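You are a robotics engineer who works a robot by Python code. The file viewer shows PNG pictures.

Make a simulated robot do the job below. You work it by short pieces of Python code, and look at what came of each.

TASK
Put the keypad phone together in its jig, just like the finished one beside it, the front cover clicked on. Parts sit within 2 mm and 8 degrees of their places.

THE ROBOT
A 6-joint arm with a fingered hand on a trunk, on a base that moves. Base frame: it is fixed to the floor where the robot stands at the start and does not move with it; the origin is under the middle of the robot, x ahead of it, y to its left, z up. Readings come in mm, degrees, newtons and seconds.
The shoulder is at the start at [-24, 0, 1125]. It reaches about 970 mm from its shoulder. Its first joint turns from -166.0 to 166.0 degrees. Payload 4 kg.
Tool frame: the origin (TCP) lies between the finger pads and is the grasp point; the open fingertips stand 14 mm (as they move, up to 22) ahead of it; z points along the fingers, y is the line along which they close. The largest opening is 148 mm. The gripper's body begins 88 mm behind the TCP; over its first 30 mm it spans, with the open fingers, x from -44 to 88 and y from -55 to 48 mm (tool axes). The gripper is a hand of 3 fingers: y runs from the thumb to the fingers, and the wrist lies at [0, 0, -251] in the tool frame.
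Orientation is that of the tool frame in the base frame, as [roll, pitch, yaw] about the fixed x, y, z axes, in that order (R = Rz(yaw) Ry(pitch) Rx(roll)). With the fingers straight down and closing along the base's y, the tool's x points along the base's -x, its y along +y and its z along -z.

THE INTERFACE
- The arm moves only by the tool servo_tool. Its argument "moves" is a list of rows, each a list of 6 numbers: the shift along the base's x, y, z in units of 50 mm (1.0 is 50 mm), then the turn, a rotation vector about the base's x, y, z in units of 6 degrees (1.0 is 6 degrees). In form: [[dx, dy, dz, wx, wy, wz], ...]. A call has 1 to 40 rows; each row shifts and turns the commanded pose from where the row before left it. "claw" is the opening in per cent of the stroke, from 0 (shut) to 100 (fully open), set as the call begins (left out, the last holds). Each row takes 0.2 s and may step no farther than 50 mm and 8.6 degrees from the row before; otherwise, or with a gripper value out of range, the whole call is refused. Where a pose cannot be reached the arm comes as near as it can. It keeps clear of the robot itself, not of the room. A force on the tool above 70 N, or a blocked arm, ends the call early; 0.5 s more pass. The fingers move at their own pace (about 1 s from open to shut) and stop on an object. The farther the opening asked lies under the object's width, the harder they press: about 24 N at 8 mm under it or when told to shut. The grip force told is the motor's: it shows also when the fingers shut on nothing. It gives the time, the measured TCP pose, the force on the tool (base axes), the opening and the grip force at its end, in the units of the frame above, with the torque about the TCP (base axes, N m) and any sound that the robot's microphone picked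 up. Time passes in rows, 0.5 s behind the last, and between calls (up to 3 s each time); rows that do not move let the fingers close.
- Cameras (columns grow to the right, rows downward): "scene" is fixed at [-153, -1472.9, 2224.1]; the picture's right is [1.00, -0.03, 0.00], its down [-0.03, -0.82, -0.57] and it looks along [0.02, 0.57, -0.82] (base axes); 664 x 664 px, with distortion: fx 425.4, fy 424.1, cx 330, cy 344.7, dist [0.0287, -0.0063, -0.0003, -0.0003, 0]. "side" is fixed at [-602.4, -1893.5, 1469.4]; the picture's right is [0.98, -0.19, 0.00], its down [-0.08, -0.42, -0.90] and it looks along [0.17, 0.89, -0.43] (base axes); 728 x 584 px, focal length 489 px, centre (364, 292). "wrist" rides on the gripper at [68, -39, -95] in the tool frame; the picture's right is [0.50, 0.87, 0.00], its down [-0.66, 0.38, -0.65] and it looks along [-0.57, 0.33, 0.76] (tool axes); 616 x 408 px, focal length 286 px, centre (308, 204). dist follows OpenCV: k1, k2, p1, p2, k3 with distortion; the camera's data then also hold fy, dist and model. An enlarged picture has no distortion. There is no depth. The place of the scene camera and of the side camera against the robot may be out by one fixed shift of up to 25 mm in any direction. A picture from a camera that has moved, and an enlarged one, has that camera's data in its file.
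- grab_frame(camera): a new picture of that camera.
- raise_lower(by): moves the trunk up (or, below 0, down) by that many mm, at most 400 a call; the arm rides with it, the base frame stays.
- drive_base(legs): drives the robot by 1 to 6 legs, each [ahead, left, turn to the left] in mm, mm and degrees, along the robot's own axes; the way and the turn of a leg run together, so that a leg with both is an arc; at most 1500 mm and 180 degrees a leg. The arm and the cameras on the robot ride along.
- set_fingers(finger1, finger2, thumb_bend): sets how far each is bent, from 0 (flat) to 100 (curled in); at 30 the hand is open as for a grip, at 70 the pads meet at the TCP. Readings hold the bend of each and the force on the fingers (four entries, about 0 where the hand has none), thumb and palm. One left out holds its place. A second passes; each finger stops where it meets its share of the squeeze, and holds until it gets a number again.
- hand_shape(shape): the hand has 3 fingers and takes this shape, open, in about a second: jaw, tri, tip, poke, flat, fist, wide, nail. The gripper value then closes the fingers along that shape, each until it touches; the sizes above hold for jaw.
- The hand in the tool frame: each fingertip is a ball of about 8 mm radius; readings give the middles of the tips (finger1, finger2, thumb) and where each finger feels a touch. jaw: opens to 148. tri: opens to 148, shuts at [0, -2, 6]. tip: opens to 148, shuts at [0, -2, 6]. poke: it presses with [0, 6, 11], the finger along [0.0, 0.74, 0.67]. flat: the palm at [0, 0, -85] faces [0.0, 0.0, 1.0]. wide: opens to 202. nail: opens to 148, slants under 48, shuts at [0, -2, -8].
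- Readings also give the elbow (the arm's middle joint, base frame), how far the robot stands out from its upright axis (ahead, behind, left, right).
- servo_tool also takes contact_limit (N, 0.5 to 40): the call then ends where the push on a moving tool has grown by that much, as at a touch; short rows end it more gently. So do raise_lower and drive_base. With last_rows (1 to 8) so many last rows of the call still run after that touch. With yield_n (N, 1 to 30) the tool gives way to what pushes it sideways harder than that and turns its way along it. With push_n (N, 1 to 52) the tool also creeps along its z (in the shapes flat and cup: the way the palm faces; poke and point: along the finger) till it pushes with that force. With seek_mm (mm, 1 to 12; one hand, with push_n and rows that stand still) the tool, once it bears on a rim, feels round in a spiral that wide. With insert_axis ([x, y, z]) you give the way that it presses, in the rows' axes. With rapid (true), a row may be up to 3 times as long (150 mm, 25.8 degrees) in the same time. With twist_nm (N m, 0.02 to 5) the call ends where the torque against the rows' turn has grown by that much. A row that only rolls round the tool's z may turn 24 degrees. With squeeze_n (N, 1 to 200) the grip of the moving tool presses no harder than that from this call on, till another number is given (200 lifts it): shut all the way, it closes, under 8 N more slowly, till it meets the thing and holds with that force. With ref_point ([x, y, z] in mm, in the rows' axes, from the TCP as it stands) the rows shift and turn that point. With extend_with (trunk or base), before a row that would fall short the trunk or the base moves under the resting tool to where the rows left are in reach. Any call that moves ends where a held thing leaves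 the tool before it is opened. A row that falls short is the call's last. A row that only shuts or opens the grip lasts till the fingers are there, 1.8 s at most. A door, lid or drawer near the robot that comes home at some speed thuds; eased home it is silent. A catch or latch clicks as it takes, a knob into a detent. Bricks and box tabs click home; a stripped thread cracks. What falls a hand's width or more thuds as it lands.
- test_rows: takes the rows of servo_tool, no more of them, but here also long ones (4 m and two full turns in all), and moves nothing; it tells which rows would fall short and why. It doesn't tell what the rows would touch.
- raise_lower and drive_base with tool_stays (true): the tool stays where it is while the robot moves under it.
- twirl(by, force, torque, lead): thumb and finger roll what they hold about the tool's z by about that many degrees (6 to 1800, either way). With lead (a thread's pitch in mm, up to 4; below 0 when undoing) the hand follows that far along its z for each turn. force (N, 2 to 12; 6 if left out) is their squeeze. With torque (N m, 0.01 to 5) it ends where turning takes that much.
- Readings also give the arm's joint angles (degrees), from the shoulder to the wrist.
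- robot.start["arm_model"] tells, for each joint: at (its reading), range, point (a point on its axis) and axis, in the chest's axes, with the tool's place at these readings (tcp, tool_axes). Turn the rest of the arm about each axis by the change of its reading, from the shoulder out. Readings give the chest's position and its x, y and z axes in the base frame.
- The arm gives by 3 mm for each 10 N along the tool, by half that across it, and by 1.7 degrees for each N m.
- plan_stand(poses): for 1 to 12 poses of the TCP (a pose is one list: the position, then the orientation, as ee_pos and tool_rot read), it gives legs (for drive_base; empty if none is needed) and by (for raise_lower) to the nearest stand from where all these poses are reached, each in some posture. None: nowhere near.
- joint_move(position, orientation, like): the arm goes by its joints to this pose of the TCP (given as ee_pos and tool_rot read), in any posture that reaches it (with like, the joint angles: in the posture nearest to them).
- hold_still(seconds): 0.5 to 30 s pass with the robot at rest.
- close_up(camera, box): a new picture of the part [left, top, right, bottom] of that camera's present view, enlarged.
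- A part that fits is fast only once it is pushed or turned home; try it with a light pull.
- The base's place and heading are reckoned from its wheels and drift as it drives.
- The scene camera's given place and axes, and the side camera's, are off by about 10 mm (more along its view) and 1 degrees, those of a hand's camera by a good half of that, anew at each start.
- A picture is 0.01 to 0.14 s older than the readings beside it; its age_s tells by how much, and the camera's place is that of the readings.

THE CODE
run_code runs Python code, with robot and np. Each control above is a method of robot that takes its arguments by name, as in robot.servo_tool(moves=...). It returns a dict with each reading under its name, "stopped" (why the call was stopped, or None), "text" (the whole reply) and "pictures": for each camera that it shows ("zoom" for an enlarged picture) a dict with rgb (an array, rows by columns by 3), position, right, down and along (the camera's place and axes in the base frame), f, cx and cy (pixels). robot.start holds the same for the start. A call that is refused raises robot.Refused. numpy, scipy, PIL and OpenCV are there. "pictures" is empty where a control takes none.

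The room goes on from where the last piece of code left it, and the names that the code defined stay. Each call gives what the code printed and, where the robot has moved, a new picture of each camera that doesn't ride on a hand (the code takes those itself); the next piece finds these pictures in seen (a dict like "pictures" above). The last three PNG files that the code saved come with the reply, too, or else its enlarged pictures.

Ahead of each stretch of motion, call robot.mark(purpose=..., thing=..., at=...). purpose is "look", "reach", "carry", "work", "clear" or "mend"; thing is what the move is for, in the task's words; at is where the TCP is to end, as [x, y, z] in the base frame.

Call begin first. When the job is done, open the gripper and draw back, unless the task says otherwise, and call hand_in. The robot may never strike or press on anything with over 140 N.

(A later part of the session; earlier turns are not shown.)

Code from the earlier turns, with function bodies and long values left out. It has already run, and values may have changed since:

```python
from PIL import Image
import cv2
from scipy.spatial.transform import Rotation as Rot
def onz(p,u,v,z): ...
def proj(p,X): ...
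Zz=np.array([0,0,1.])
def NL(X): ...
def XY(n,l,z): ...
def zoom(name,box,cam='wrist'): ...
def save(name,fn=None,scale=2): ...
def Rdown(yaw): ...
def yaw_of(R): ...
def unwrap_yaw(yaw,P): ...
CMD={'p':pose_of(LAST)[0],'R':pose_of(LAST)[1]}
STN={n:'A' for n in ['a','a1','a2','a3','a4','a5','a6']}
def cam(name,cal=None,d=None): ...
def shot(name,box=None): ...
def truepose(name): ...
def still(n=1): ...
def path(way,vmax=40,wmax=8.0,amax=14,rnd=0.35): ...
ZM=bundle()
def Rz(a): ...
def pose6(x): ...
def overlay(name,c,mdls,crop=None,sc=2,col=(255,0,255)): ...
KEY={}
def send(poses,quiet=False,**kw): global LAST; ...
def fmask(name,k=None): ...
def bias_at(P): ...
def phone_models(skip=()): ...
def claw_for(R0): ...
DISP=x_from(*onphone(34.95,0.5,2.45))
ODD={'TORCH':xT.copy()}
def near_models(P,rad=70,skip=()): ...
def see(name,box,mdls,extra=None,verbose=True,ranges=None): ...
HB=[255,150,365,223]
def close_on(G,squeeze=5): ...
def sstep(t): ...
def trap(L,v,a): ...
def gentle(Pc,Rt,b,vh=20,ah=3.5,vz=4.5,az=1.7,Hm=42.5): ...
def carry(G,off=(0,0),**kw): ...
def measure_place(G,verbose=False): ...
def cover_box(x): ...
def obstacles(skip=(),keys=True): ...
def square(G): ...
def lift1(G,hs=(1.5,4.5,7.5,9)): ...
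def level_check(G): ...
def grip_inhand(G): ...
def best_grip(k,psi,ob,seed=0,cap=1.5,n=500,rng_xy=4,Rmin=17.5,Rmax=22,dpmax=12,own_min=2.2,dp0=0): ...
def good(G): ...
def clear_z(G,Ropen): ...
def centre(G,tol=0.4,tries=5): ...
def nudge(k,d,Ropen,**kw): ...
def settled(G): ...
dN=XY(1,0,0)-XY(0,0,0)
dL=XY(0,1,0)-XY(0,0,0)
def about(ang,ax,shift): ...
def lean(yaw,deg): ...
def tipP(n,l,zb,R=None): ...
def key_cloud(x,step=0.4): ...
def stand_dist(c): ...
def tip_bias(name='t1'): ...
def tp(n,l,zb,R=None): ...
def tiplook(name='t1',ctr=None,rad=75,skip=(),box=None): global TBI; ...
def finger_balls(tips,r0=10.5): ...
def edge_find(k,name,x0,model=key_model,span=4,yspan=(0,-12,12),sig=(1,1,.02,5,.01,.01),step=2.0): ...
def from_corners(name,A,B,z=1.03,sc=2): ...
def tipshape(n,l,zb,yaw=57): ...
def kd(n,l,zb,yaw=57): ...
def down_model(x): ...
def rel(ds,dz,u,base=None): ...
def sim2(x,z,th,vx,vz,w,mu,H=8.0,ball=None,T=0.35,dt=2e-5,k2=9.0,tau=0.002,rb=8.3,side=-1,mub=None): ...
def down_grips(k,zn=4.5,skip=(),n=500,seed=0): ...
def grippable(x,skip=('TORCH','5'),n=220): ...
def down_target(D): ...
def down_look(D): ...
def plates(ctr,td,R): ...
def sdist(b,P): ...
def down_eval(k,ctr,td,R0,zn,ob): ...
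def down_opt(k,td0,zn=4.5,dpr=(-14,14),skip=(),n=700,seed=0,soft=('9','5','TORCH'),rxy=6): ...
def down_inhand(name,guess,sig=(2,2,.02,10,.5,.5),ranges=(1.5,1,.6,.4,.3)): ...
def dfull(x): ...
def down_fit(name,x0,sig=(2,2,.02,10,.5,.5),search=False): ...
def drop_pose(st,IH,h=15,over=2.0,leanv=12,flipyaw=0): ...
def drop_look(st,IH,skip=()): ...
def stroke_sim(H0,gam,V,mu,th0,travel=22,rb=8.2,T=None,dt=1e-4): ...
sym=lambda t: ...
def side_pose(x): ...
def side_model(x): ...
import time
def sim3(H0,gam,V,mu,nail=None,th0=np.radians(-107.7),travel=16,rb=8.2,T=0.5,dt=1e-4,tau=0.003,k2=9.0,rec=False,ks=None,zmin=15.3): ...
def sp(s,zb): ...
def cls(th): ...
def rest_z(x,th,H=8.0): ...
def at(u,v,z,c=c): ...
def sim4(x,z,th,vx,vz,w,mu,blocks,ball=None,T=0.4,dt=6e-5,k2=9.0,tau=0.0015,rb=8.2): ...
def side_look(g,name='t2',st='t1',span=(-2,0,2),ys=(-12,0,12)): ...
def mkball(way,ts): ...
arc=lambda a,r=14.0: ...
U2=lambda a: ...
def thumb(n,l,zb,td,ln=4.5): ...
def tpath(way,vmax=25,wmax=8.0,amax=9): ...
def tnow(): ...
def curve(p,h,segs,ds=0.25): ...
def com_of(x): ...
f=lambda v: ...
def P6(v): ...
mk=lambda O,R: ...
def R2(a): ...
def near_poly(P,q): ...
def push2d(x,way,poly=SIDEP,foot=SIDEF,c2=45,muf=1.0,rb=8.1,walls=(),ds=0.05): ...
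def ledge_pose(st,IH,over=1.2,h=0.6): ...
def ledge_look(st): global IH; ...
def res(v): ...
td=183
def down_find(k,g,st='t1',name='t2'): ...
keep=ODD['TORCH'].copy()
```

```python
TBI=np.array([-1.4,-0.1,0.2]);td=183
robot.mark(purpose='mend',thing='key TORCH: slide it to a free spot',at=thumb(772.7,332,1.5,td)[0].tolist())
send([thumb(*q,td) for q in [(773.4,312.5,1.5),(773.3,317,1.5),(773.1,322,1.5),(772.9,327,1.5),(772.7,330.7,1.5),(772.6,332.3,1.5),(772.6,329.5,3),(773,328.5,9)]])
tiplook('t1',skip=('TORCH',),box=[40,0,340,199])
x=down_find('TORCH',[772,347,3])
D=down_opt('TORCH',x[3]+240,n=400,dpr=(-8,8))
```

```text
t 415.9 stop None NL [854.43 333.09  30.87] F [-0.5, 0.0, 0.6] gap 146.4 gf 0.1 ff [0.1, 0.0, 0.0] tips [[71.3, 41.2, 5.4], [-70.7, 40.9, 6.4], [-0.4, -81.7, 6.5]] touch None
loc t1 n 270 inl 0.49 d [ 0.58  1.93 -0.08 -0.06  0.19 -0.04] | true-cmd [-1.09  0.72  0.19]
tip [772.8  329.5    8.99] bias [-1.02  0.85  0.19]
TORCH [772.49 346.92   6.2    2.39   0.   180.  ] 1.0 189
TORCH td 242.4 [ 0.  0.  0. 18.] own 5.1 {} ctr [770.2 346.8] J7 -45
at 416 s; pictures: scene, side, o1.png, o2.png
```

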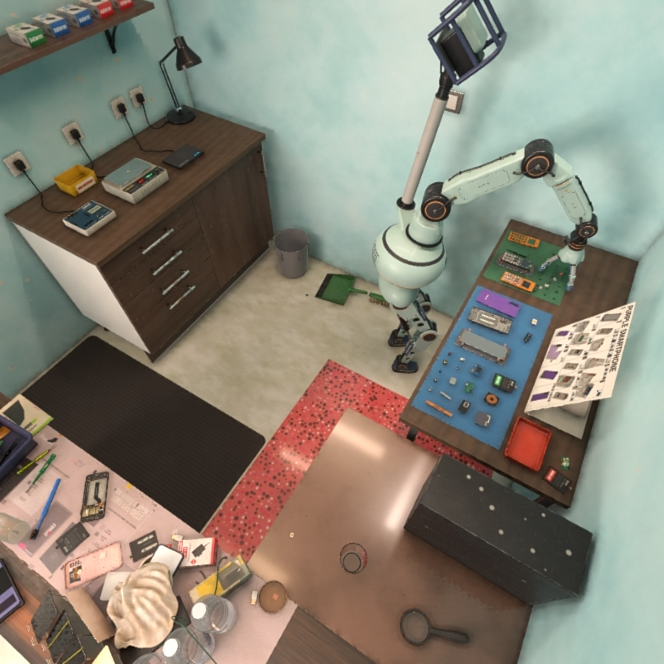

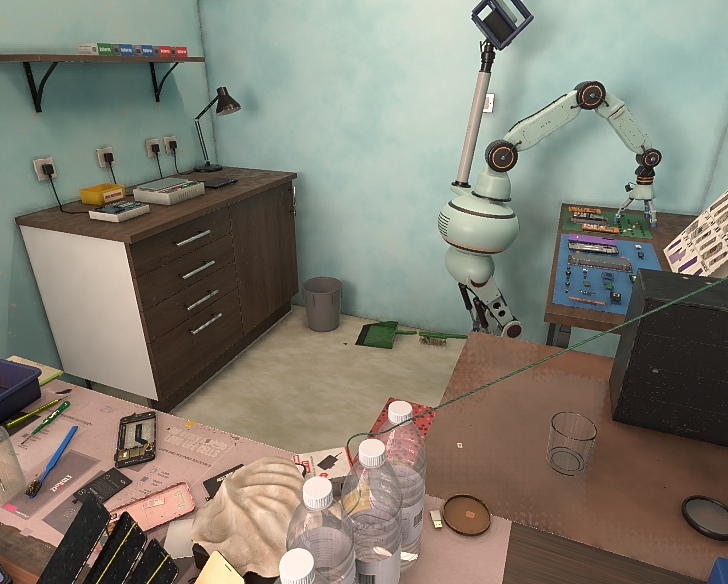

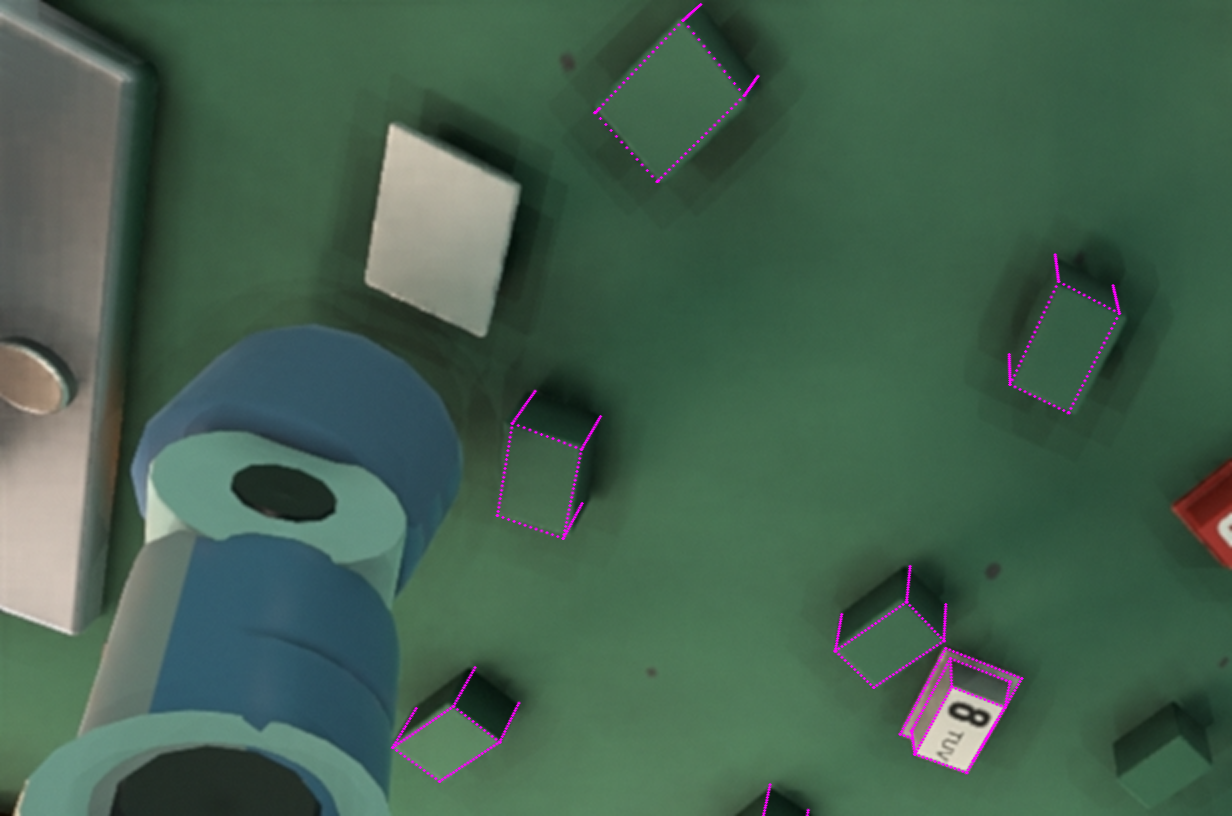

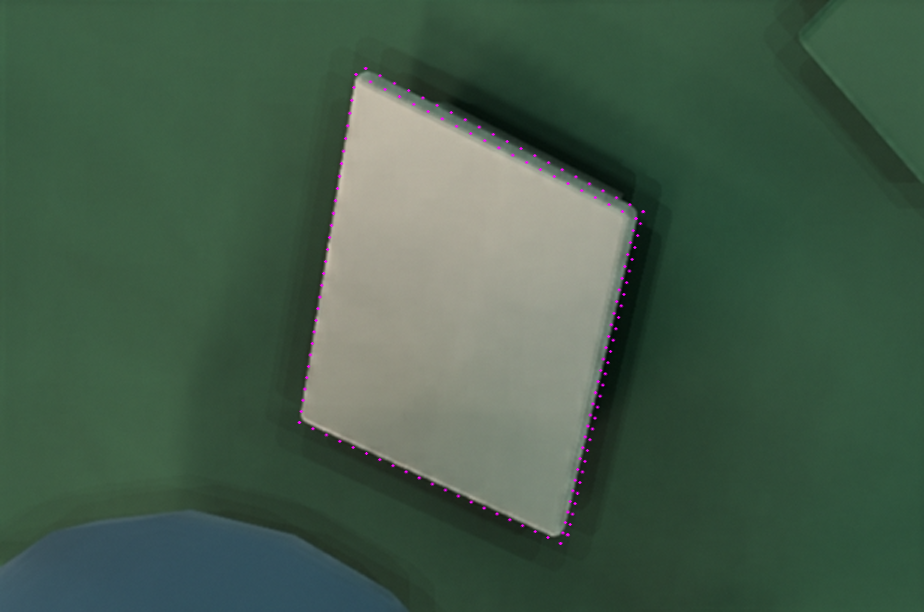

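```python
def to_hover(Pg,Rg,R0,hover=15,top=50):
    b=bias_at(Pg);p0=CMD['p'].copy();R0_=CMD['R'].copy();y0=unwrap_yaw(yaw_of(R0_),p0);y1=unwrap_yaw(yaw_of(Rg),Pg);w=tnow()
    first=(p0+Zz*14+(Pg-p0)*[0.03,0.03,0],lean(y0+np.clip(y1-y0,-2,2),w[4]*0.8));keep=dict(CMD);CMD['p'],CMD['R']=first
    poses=[first]+path([(np.r_[(p0*0.45+Pg*0.55)[:2],ZM+top],Rdown(y0*0.4+y1*0.6)),(np.r_[(Pg-b)[:2],ZM+top-8],Rg),(Pg-b+Zz*hover,Rg)],vmax=26,amax=12);CMD.update(keep);print(len(poses))
    return send(poses,claw=claw_for(R0))
Pg,Rg=down_target(D);robot.mark(purpose='reach',thing='key TORCH',at=Pg.tolist())
to_hover(Pg,Rg,D['R0']);x=down_look(D)
```

```text
11
t 418.6 stop None NL [769.86 345.07  19.37] F [-0.3, 0.5, 0.0] gap 23.2 gf 1.3 ff [0.0, 0.0, 0.1] tips [[14.7, 8.5, -8.7], [-14.8, 8.0, -8.6], [0.2, -21.8, -9.1]] touch None
loc m1 n 11 inl 0.03 d [ 0.27  0.56 -0.32  0.   -0.01  0.05] | true-cmd [-1.1  -1.85  0.94]
TORCH moved [-0.09 -0.39 -0.   -0.07  0.    0.  ] 0.85 160
at 419 s; pictures: scene, side, o1.png
```

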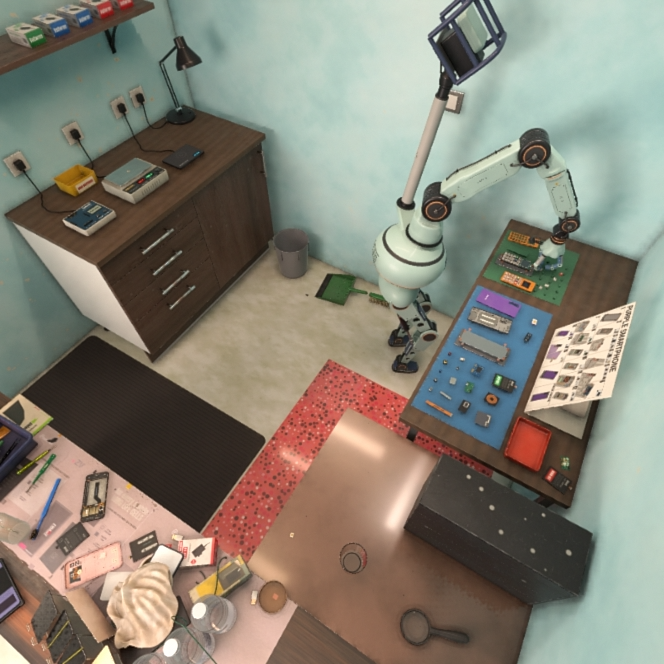

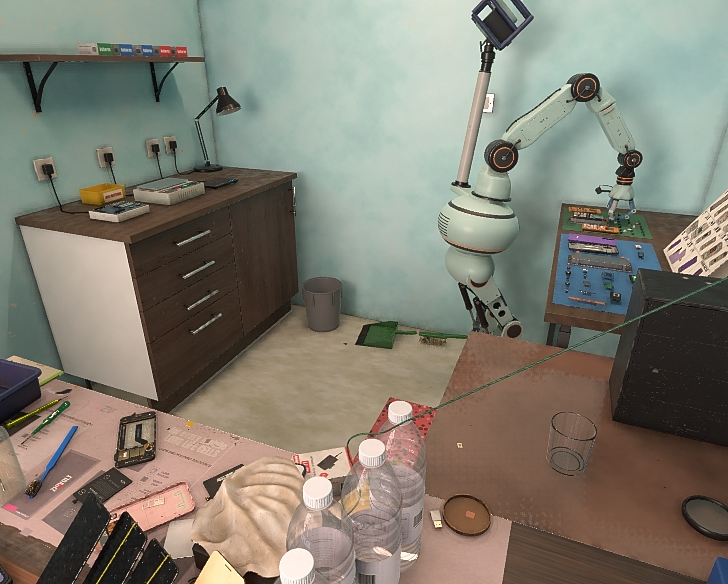

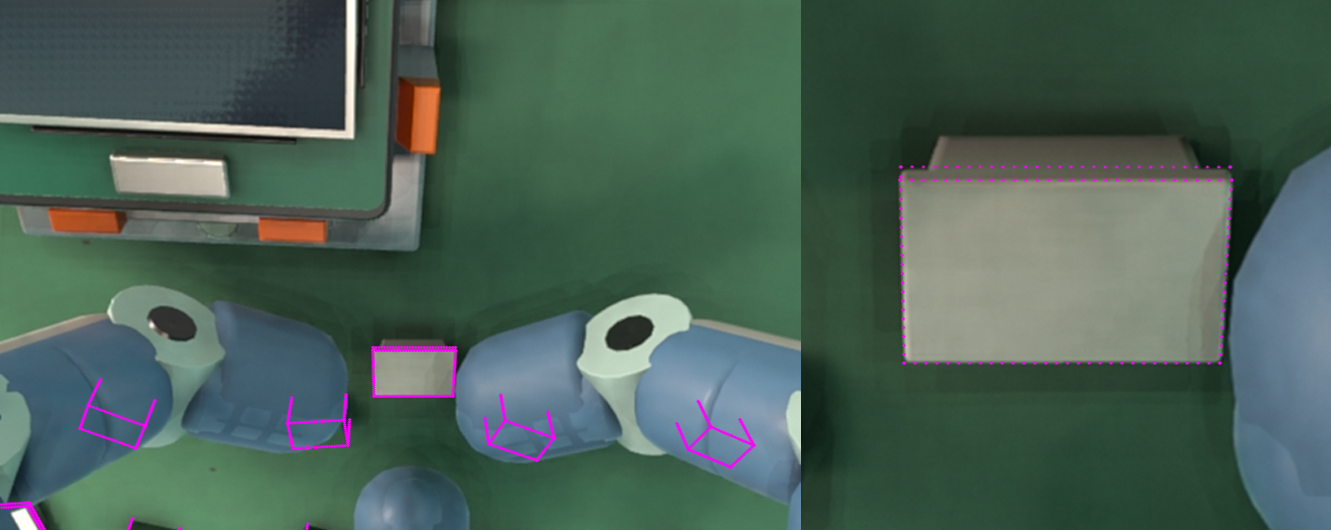

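```python
print(DISP)
mdl=phone_models()+[down_model(ODD['TORCH'])]
see('m1',[160,45,460,244],mdl)
shot('q1',[285,55,355,101.4]);STN['q1']='m1';save('q1','o1',1.5)
Image.fromarray(overlay('m1',cam('m1'),mdl,sc=2)).save('o2.png')
```

```text
[700.93 314.81 881.53  -0.28   0.     0.  ]
loc m1 n 157 inl 0.15 d [-1.36  2.42  2.61 -0.4   0.02 -0.08] | true-cmd [-2.73  0.01  3.86]
at 419 s; pictures: o1.png, o2.png
```

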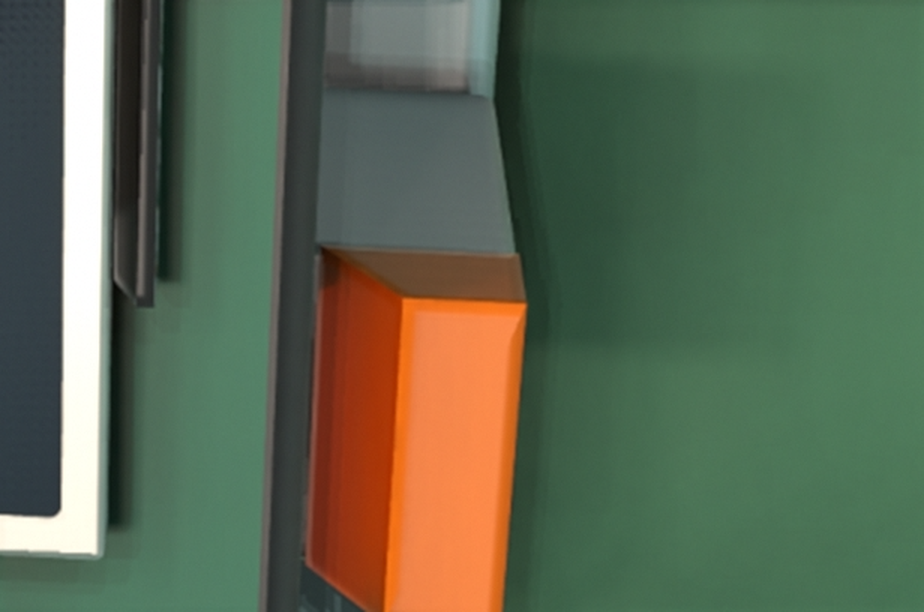

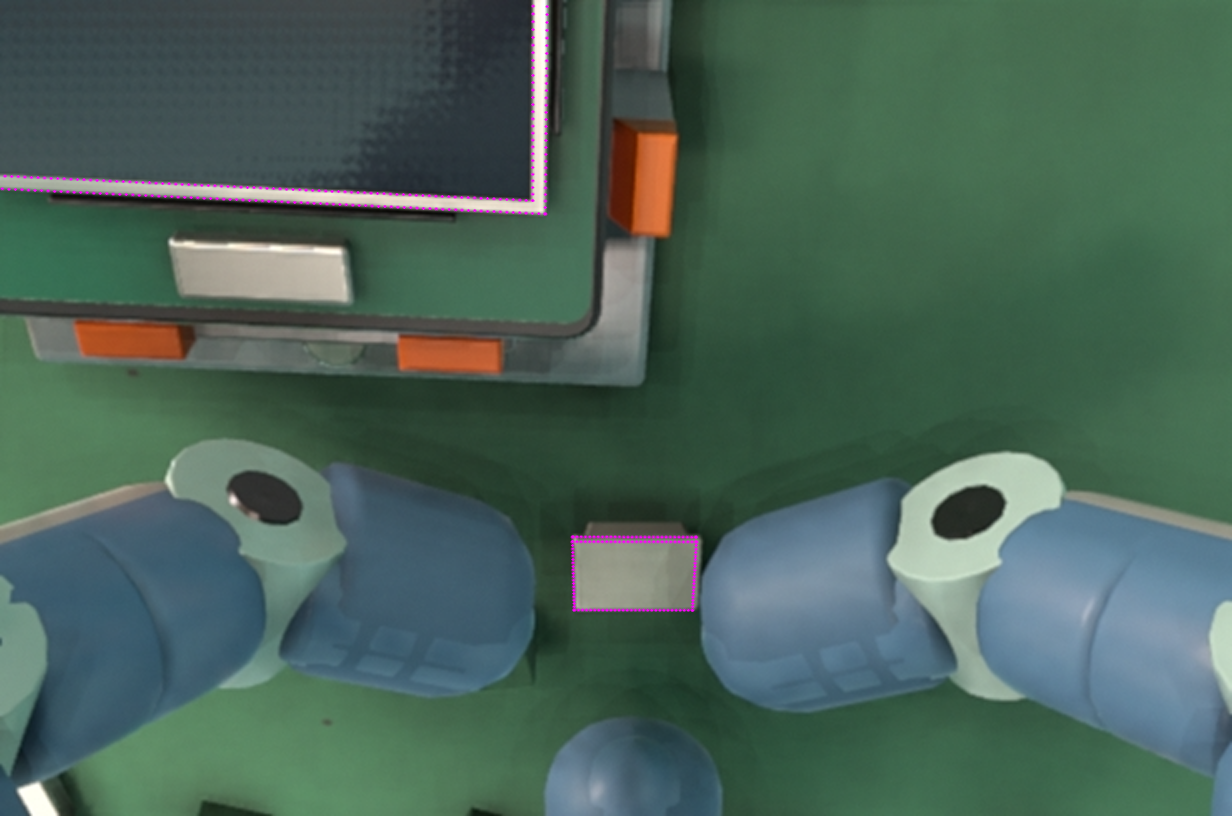

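```python
Pg,Rg=down_target(D);see('m1',[160,45,460,244],near_models(Pg,rad=85)+[down_model(ODD['TORCH'])]);STN['q1']='m1'
c=cam('q1');B=NL(onz(c,493/1.5,97/1.5,ZM+4));print('pillar foot',B)
for nm,uv in dict(pillar_top=(515,255),post_out=(526,303),post_in=(403,298)).items(): print(nm,[(z,(NL(onz(c,uv[0]/1.5,uv[1]/1.5,ZM+z))[:2]).round(1).tolist()) for z in (19,21,23,25,27)])
c=cam('m1');print([(z,(NL(onz(c,668/2,237/2,ZM+z))[:2]).round(1).tolist()) for z in (23,25,27)],'disp corner',NL(onz(c,546/2,213/2,DISP[2])))
Pt,_=truepose('m1');b=0.7*(Pt-CMD['p'])+0.3*bias_at(Pg);print(b);Pc=Pg-b-Zz*0.2
r=send([(Pc+Zz*h,Rg) for h in (10,4.5,1.5,0.3,0)])
if max(r['finger forces'])<1.0:
    r=send(still(3),claw=0,squeeze_n=3)
    see('m1',[160,45,460,244],near_models(Pg,rad=85));shot('m3',HB);STN['m3']='m1'
    x0=ODD['TORCH'].copy();x0[:2]=NL(truepose('m1')[0])[:2]+2.3*U2(D['td']+120);x0[3]=D['td']+120-360
    IH,xk=down_fit('m3',x0,search=True);print(NL(truepose('m1')[0])-[0,0,ZM])
```

```text
loc m1 n 54 inl 0.12 d [ 1.06  0.61 -1.    0.02  0.02 -0.11] | true-cmd [-0.31 -1.8   0.25]
pillar foot [716.91 346.66 855.33]
pillar_top [(19, [716.9, 346.6]), (21, [716.3, 346.5]), (23, [715.7, 346.4]), (25, [715.2, 346.2]), (27, [714.6, 346.1])]
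post_out [(19, [718.0, 347.0]), (21, [717.4, 346.9]), (23, [716.8, 346.7]), (25, [716.3, 346.6]), (27, [715.7, 346.4])]
post_in [(19, [718.0, 343.8]), (21, [717.4, 343.8]), (23, [716.8, 343.7]), (25, [716.3, 343.6]), (27, [715.7, 343.5])]
[(23, [725.0, 346.6]), (25, [724.2, 346.5]), (27, [723.4, 346.3])] disp corner [720.75 336.69 881.53]
[-0.56 -1.46  0.38]
t 419.8 stop None NL [768.75 346.61   2.97] F [-0.1, 0.2, 0.2] gap 19.7 gf 0.1 ff [0.0, 0.1, 0.0] tips [[15.0, 9.2, -7.6], [-16.2, 9.1, -7.9], [-0.1, -17.7, -8.5]] touch None
t 421.2 stop None NL [768.83 346.66   3.07] F [0.21, -0.07, 0.23] gap 9.6 gf 2.7 ff [5.1, 5.5, 1.5] tips [[10.5, 6.1, -8.7], [-11.1, 6.4, -7.9], [0.2, -12.6, -8.6]] touch [[5.7, 6.4, -1.6], [-6.1, 2.3, -1.5], [-0.3, -8.0, -1.0]]
loc m1 n 46 inl 0.11 d [ 0.31  1.27  0.03  0.04 -0.03 -0.06] | true-cmd [-0.97 -1.05  0.33]
in hand [-2.03 -0.15 -1.95] key [771.4 345.9 857.5  -3.3   0.  180.8] 0.94 67
[769.63 346.94   4.26]
at 421 s; pictures: scene, side, o2.png
```

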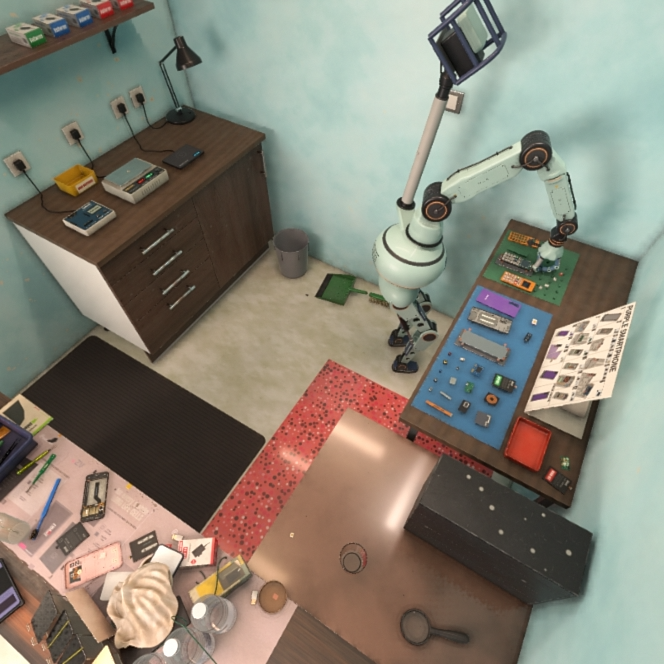

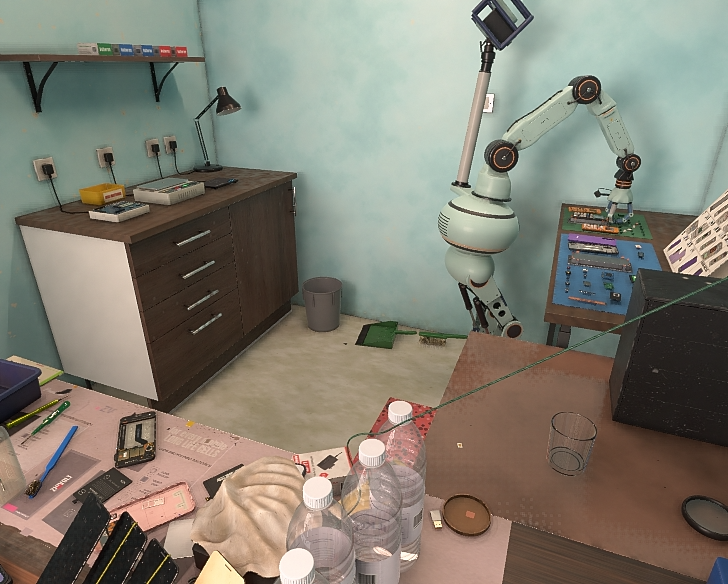

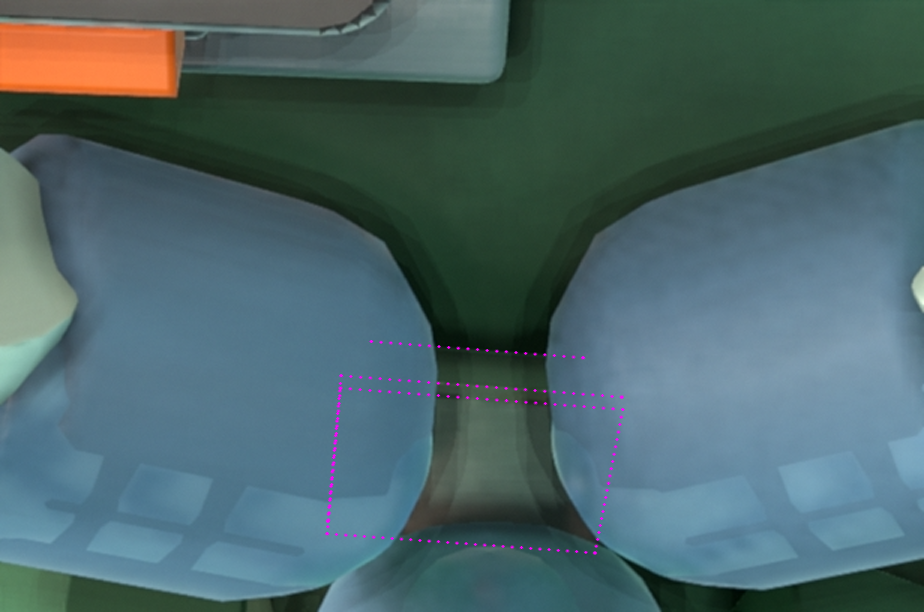

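```python
t0=time.time();rng=np.random.default_rng(3);n=24
ov=[0.6,1.2,1.8,2.4];cs=[(0,3.5),(0,5),(9,1.8),(9,3.3)]
A=np.array([(a,b,c_) for a,b in cs for c_ in ov for _ in range(n)],float);N_=len(A)
x,z,thf=sim4(A[:,2]+rng.normal(0,.4,N_),23.3+3.41+A[:,1]+rng.uniform(-.7,.7,N_),np.pi+np.radians(A[:,0]+rng.normal(0,4,N_)),rng.normal(0,15,N_),0,rng.normal(0,5,N_),rng.uniform(.25,.35,N_),[(0,23.3,-1),(-3.6,27.7,-1)],T=0.45,k2=rng.uniform(7.5,10.5,N_));C=cls(thf)
for a,b in cs:
    for o in ov:
        i=(A[:,0]==a)&(A[:,1]==b)&(A[:,2]==o);print('lean',a,'h',b,'over',o,{c_:int((C[i]==c_).sum()) for c_ in 'USDL' if (C[i]==c_).any()},'x',np.percentile(x[i],[10,50,90]).round(0),'on top',int((z[i]>10).sum()))
print(time.time()-t0)
```

```text
lean 0 h 3.5 over 0.6 {'U': 24} x [ 9. 10. 15.] on top 0
lean 0 h 3.5 over 1.2 {'U': 24} x [ 9. 12. 17.] on top 0
lean 0 h 3.5 over 1.8 {'U': 24} x [ 8.  9. 12.] on top 0
lean 0 h 3.5 over 2.4 {'U': 23, 'S': 1} x [ 7.  8. 16.] on top 0
lean 0 h 5 over 0.6 {'U': 20, 'S': 4} x [ 9. 11. 18.] on top 0
lean 0 h 5 over 1.2 {'U': 24} x [ 8. 11. 18.] on top 0
lean 0 h 5 over 1.8 {'U': 24} x [ 8.  8. 17.] on top 0
lean 0 h 5 over 2.4 {'U': 24} x [ 8.  9. 16.] on top 0
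lean 9 h 1.8 over 0.6 {'U': 23, 'S': 1} x [10. 12. 17.] on top 0
lean 9 h 1.8 over 1.2 {'U': 24} x [11. 14. 17.] on top 0
lean 9 h 1.8 over 1.8 {'U': 24} x [10. 13. 18.] on top 0
lean 9 h 1.8 over 2.4 {'U': 24} x [10. 14. 19.] on top 0
lean 9 h 3.3 over 0.6 {'U': 18, 'S': 6} x [ 9. 11. 18.] on top 0
lean 9 h 3.3 over 1.2 {'U': 24} x [10. 14. 18.] on top 0
lean 9 h 3.3 over 1.8 {'U': 24} x [ 8. 10. 15.] on top 0
lean 9 h 3.3 over 2.4 {'U': 24} x [ 8. 11. 15.] on top 0
7.121882915496826
at 421 s; pictures: none, as the robot has not moved
```

```python
POST=np.array([720.8,346.6,23.3])
def post_pose(IH,h=2.3,over=1.6,ln=9):
    O0,R0=pose6([POST[0],POST[1]+over,ZM+POST[2]+h+3.41,270,0,180]);uw=XY(0,1,0)-XY(0,0,0)
    Rl=Rot.from_rotvec(np.cross(Zz,uw)*np.radians(ln)).as_matrix();Rt=Rl@Rdown(yaw_of(R0@IH[1].T));Rk=Rt@IH[1]
    return O0-Rk@[0,0,2.8]-Rt@IH[0],Rt
IH=(np.array([-1.9,0.6,-1.7]),IH[1])
Pt,Rt=post_pose(IH,h=4.3);b=np.array(bias_at(Pt));print(NL(Pt)-[0,0,ZM],yaw_of(Rt),yaw_of(CMD['R']),b)
robot.mark(purpose='mend',thing='key TORCH: roll it upright over the jig post',at=Pt.tolist())
p0=CMD['p'].copy();R0_=CMD['R'].copy();Pc=Pt-b
r=send([(p0+Zz*h,R0_) for h in (1.5,4.5,8.5,12)])
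print(r['finger forces'])
if min(r['finger forces'][i] for i in (0,1,4))>1 and r['finger_gap']>7.5:
    y0=yaw_of(R0_);y1=yaw_of(Rt)
    poses=path([(np.r_[p0[:2],ZM+36],Rdown(y0-8)),(np.r_[(Pc+XY(0,6,0)-XY(0,0,0))[:2],ZM+41],Rt),(Pc,Rt)],vmax=9,amax=4,wmax=7.5);print(len(poses))
    send(poses)
    shot('f0',[160,45,460,244]);save('f0','o1')
```

```text
[721.03 350.29  31.79] 32.70433127987601 119.39376428324857 [-1.5  -0.45  0.45]
t 422.3 stop None NL [766.83 348.82  15.97] F [0.1, 0.0, -0.7] gap 9.6 gf 2.9 ff [5.2, 5.6, 1.5] tips [[10.5, 6.1, -8.7], [-11.1, 6.4, -7.9], [0.2, -12.6, -8.6]] touch [[6.4, 6.1, -2.5], [-6.1, 2.9, -0.8], [-0.3, -8.1, -1.9]]
[5.2, 5.6, 0.0, 0.0, 1.5, 0.1]
16
t 425.7 stop None NL [721.87 350.86  33.77] F [0.2, -0.5, 0.0] gap 10.0 gf 3.2 ff [5.3, 5.0, 1.8] tips [[10.5, 6.1, -8.7], [-10.4, 6.3, -8.6], [0.2, -12.6, -8.6]] touch [[7.0, 4.6, -2.4], [-5.8, 2.2, -2.1], [-0.4, -8.1, -1.3]]
at 426 s; pictures: scene, side, o1.png
```

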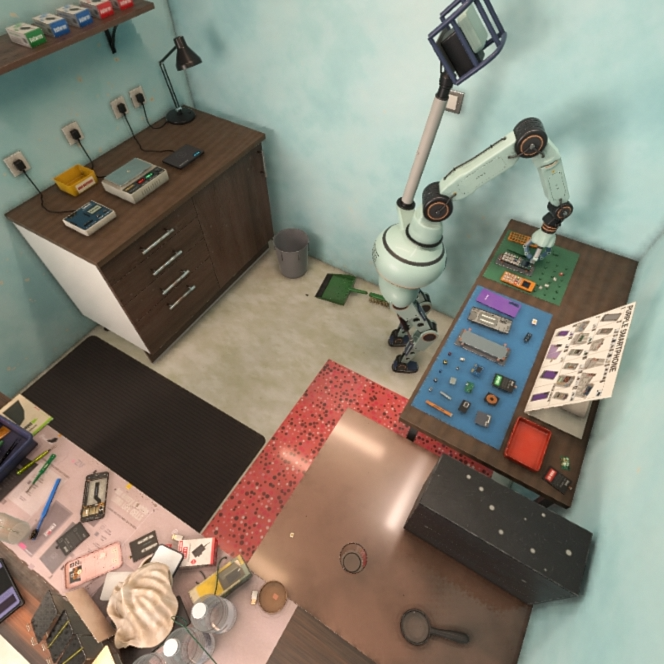

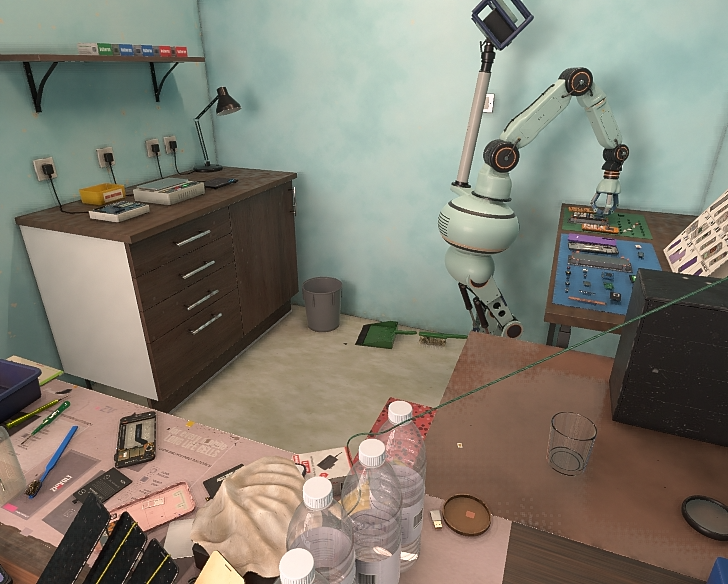

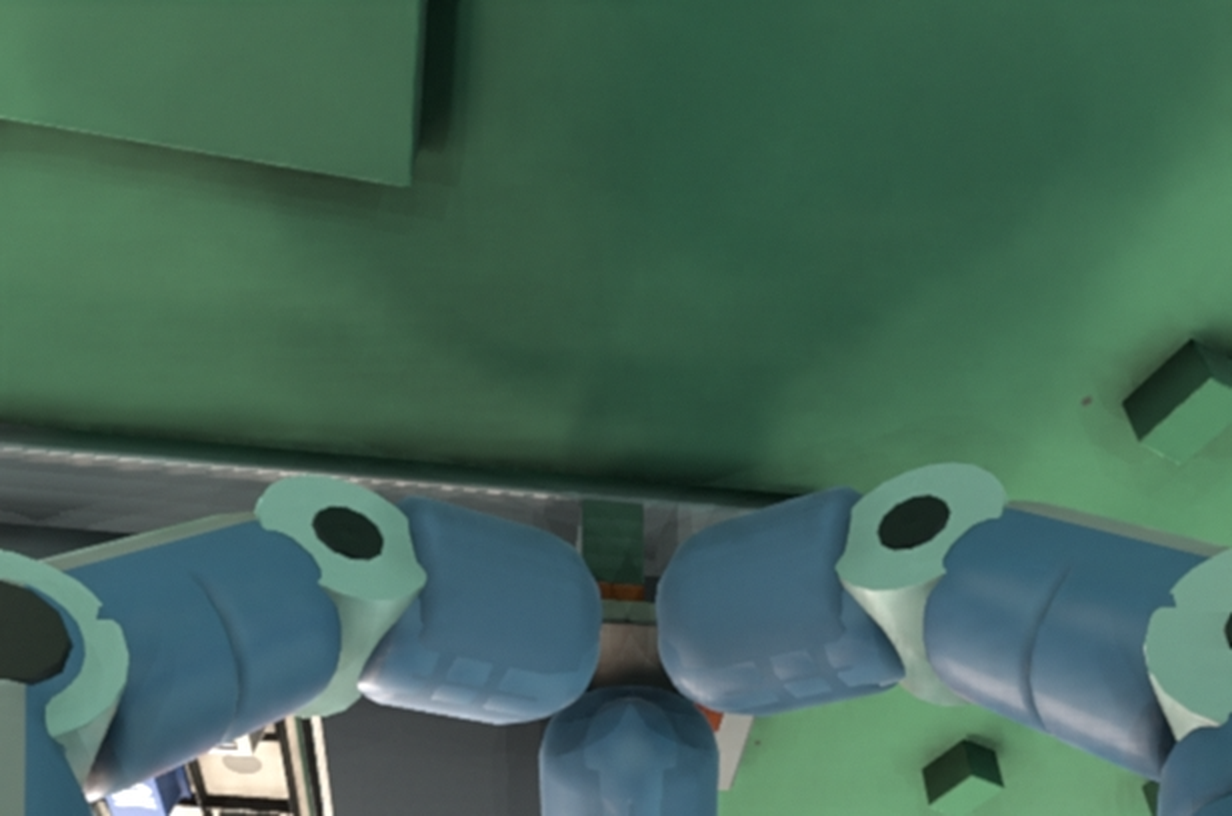

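```python
def jig_model():
    O=XY(0,0,ZM);R=np.c_[dN,dL,Zz] if abs(np.linalg.norm(dN)-1)<1e-6 and len(dN)==3 else Rz(-33)
    f=lambda n:346.6+0.0049*(720.8-n)
    sg=[[(640,f(640),4),(716.8,f(716.8),4)],[(716.8,346.6,4),(716.8,346.6,19.3)],[(724.8,346.6,4),(724.8,346.6,19.3)],[(716.8,346.6,19.3),(724.8,346.6,19.3)],[(716.8,346.6,23.3),(724.8,346.6,23.3)]]
    return O,R,np.array(sg,float),[]
def post_look():
    mdl=near_models(XY(760,350,ZM),rad=60)+phone_models()[-1:]
    see('m1',[160,45,460,244],mdl);shot('m4',HB);STN['m4']='m1';P,R=truepose('m4');c=cam('m4');m=cv2.dilate(fmask('m4'),np.ones((5,5),np.uint8))
    def mod(v):
        O,Rk,sg,so=dfull([0,0,ZM,0,0,0]);return P+R@(IH[0]+v[:3]),R@Rot.from_rotvec(v[3:],degrees=True).as_matrix()@IH[1],sg,so
    best=None
    for d in [(0,0),(.7,-.4),(-.7,.4)]:
      for a in (0,5,-5):
        v,info=fit_edges_m(mod,np.r_[d,0,0,0,a],[1,1,.3,3,3,8],[('m4',c,m)],ranges=(.7,.5,.4,.3),step=.25);s_=info['inl']*info['n']
        if best is None or s_>best[0]: best=(s_,v,info)
    _,v,info=best;O,Rk,_,_=mod(v);com=NL(O+Rk@[0,0,2.8]);ya=NL(XY(0,0,0)+Rk[:,1]);za=NL(XY(0,0,0)+Rk[:,2])
    e=dict(over=com[1]-POST[1],along=com[0]-POST[0],h=com[2]-ZM-POST[2]-3.41,yaw=(np.degrees(np.arctan2(ya[1],ya[0]))+90)%180-90,tilt=np.degrees(-za[1]))
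    print('in-hand change',v.round(2),info['inl'],info['n'],{a:round(float(b),2) for a,b in e.items()},'TCP',NL(P)-[0,0,ZM])
    Image.fromarray(overlay('m1',cam('m1'),mdl+[jig_model()],sc=2)).save('o1.png');Image.fromarray(overlay('m4',c,[mod(v),jig_model()],sc=2)).save('o2.png');return e
e=post_look()
p=zoom('s1',[600,208,612,218],'side');save('s1','o3',1.3)
```

```text
loc m1 n 45 inl 0.26 d [ 0.31  1.19 -0.34 -0.01 -0.01  0.  ] | true-cmd [-0.69 -0.47  1.15]
in-hand change [ 0.07 -0.1  -0.05  0.71 -0.48 -0.53] 0.99 67 {'over': 2.12, 'along': 0.59, 'h': 5.02, 'yaw': 0.64, 'tilt': 8.46} TCP [721.72 350.71  32.48]
at 426 s; pictures: o1.png, o2.png, o3.png
```

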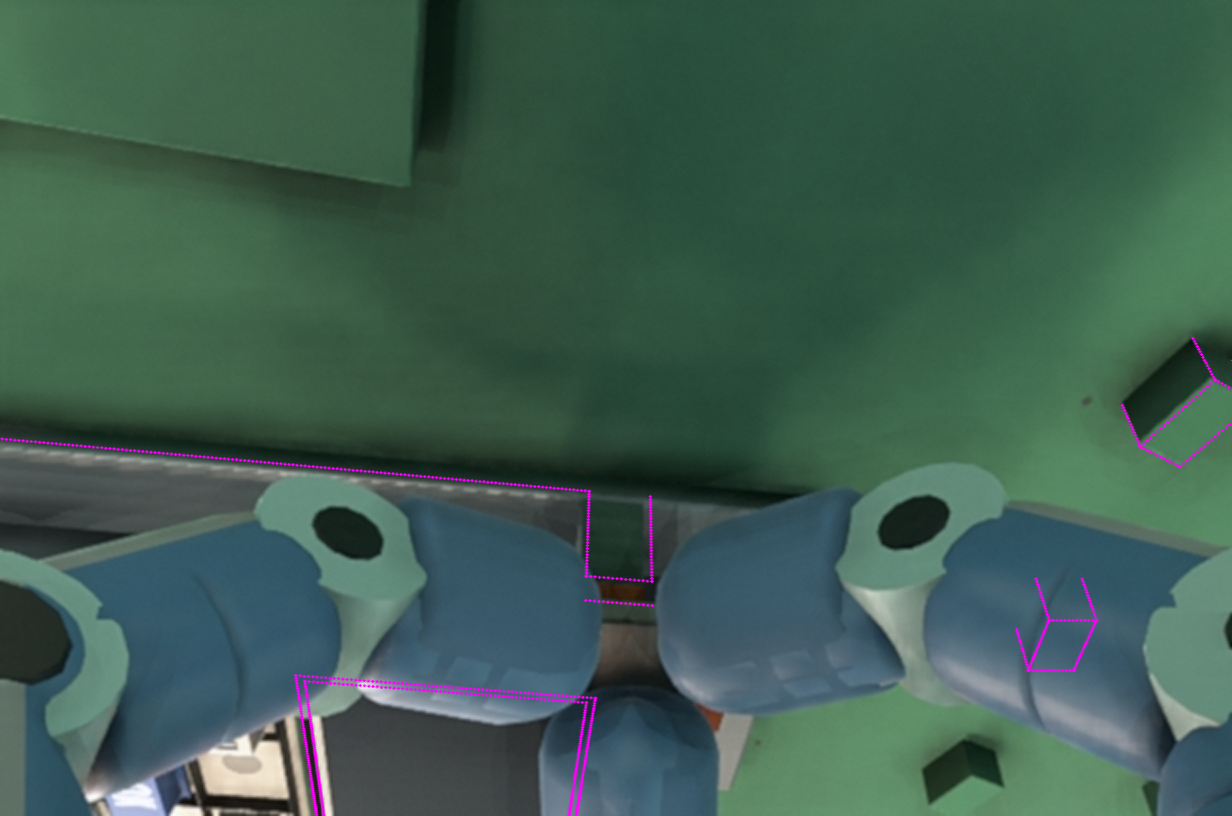

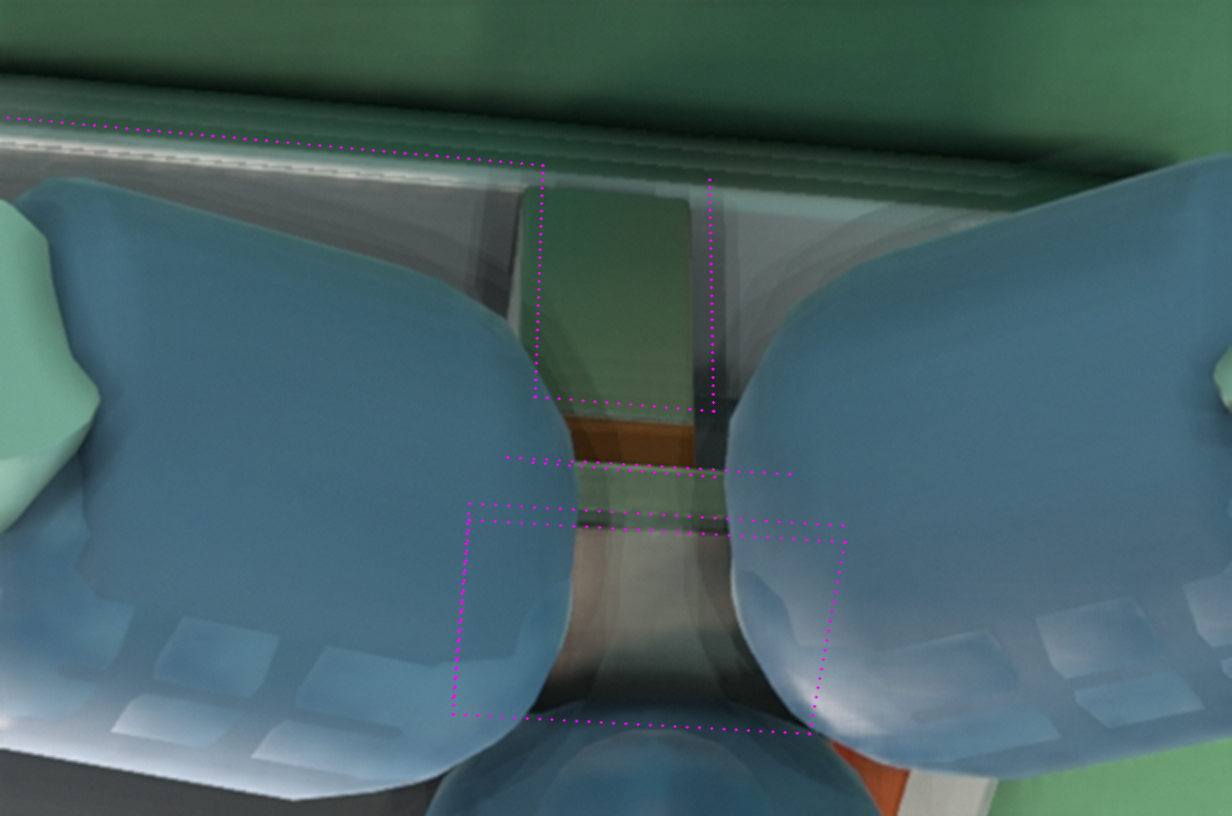

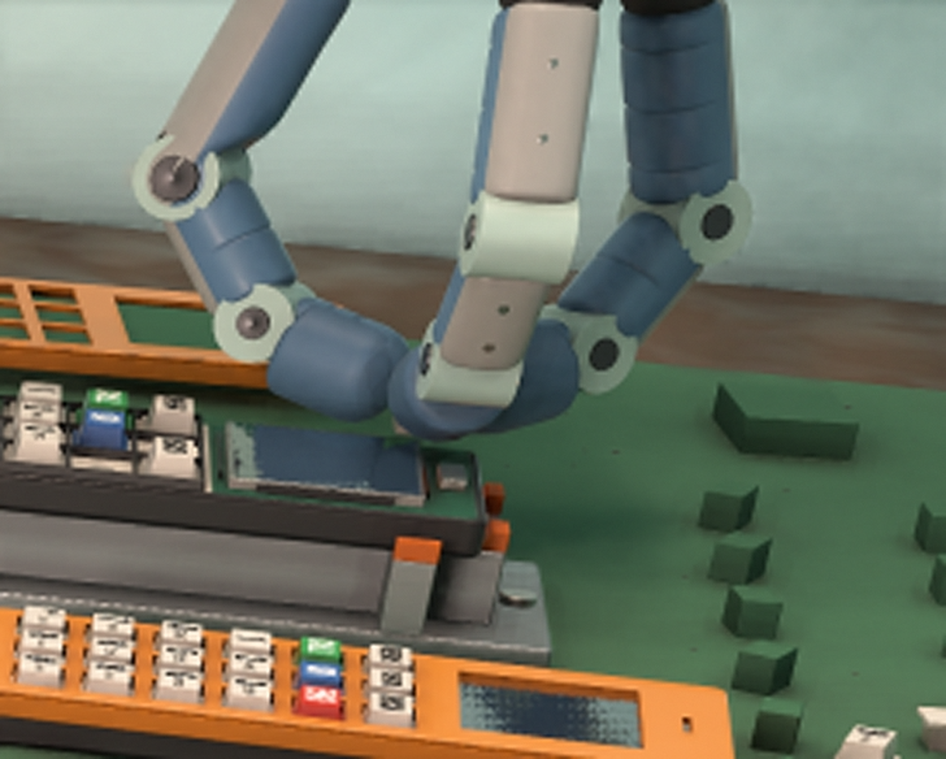

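```python
sh=XY(-1.2,-0.95,0)-XY(0,0,0)-Zz*2.7
send([(CMD['p']+sh*0.8,CMD['R']),(CMD['p']+sh,CMD['R'])])
POST=np.array([720.1,346.2,23.3]);e=post_look()
```

```text
t 426.3 stop None NL [719.83 349.78  29.97] F [0.0, -0.4, 0.1] gap 10.0 gf 3.0 ff [5.3, 5.0, 1.8] tips [[10.5, 6.1, -8.7], [-10.4, 6.3, -8.6], [0.2, -12.6, -8.6]] touch [[7.0, 5.2, -1.1], [-5.4, 3.1, -1.9], [-0.3, -8.5, -2.5]]
loc m1 n 44 inl 0.25 d [ 0.3   0.85  0.27 -0.01 -0.05  0.  ] | true-cmd [-0.77 -0.57  1.86]
in-hand change [ 0.45 -0.28 -0.02  2.45  5.09 -1.  ] 0.97 67 {'over': 2.14, 'along': 0.1, 'h': 2.92, 'yaw': 1.29, 'tilt': 2.74} TCP [720.5  349.64  30.5 ]
at 426 s; pictures: scene, side, o1.png, o2.png
```

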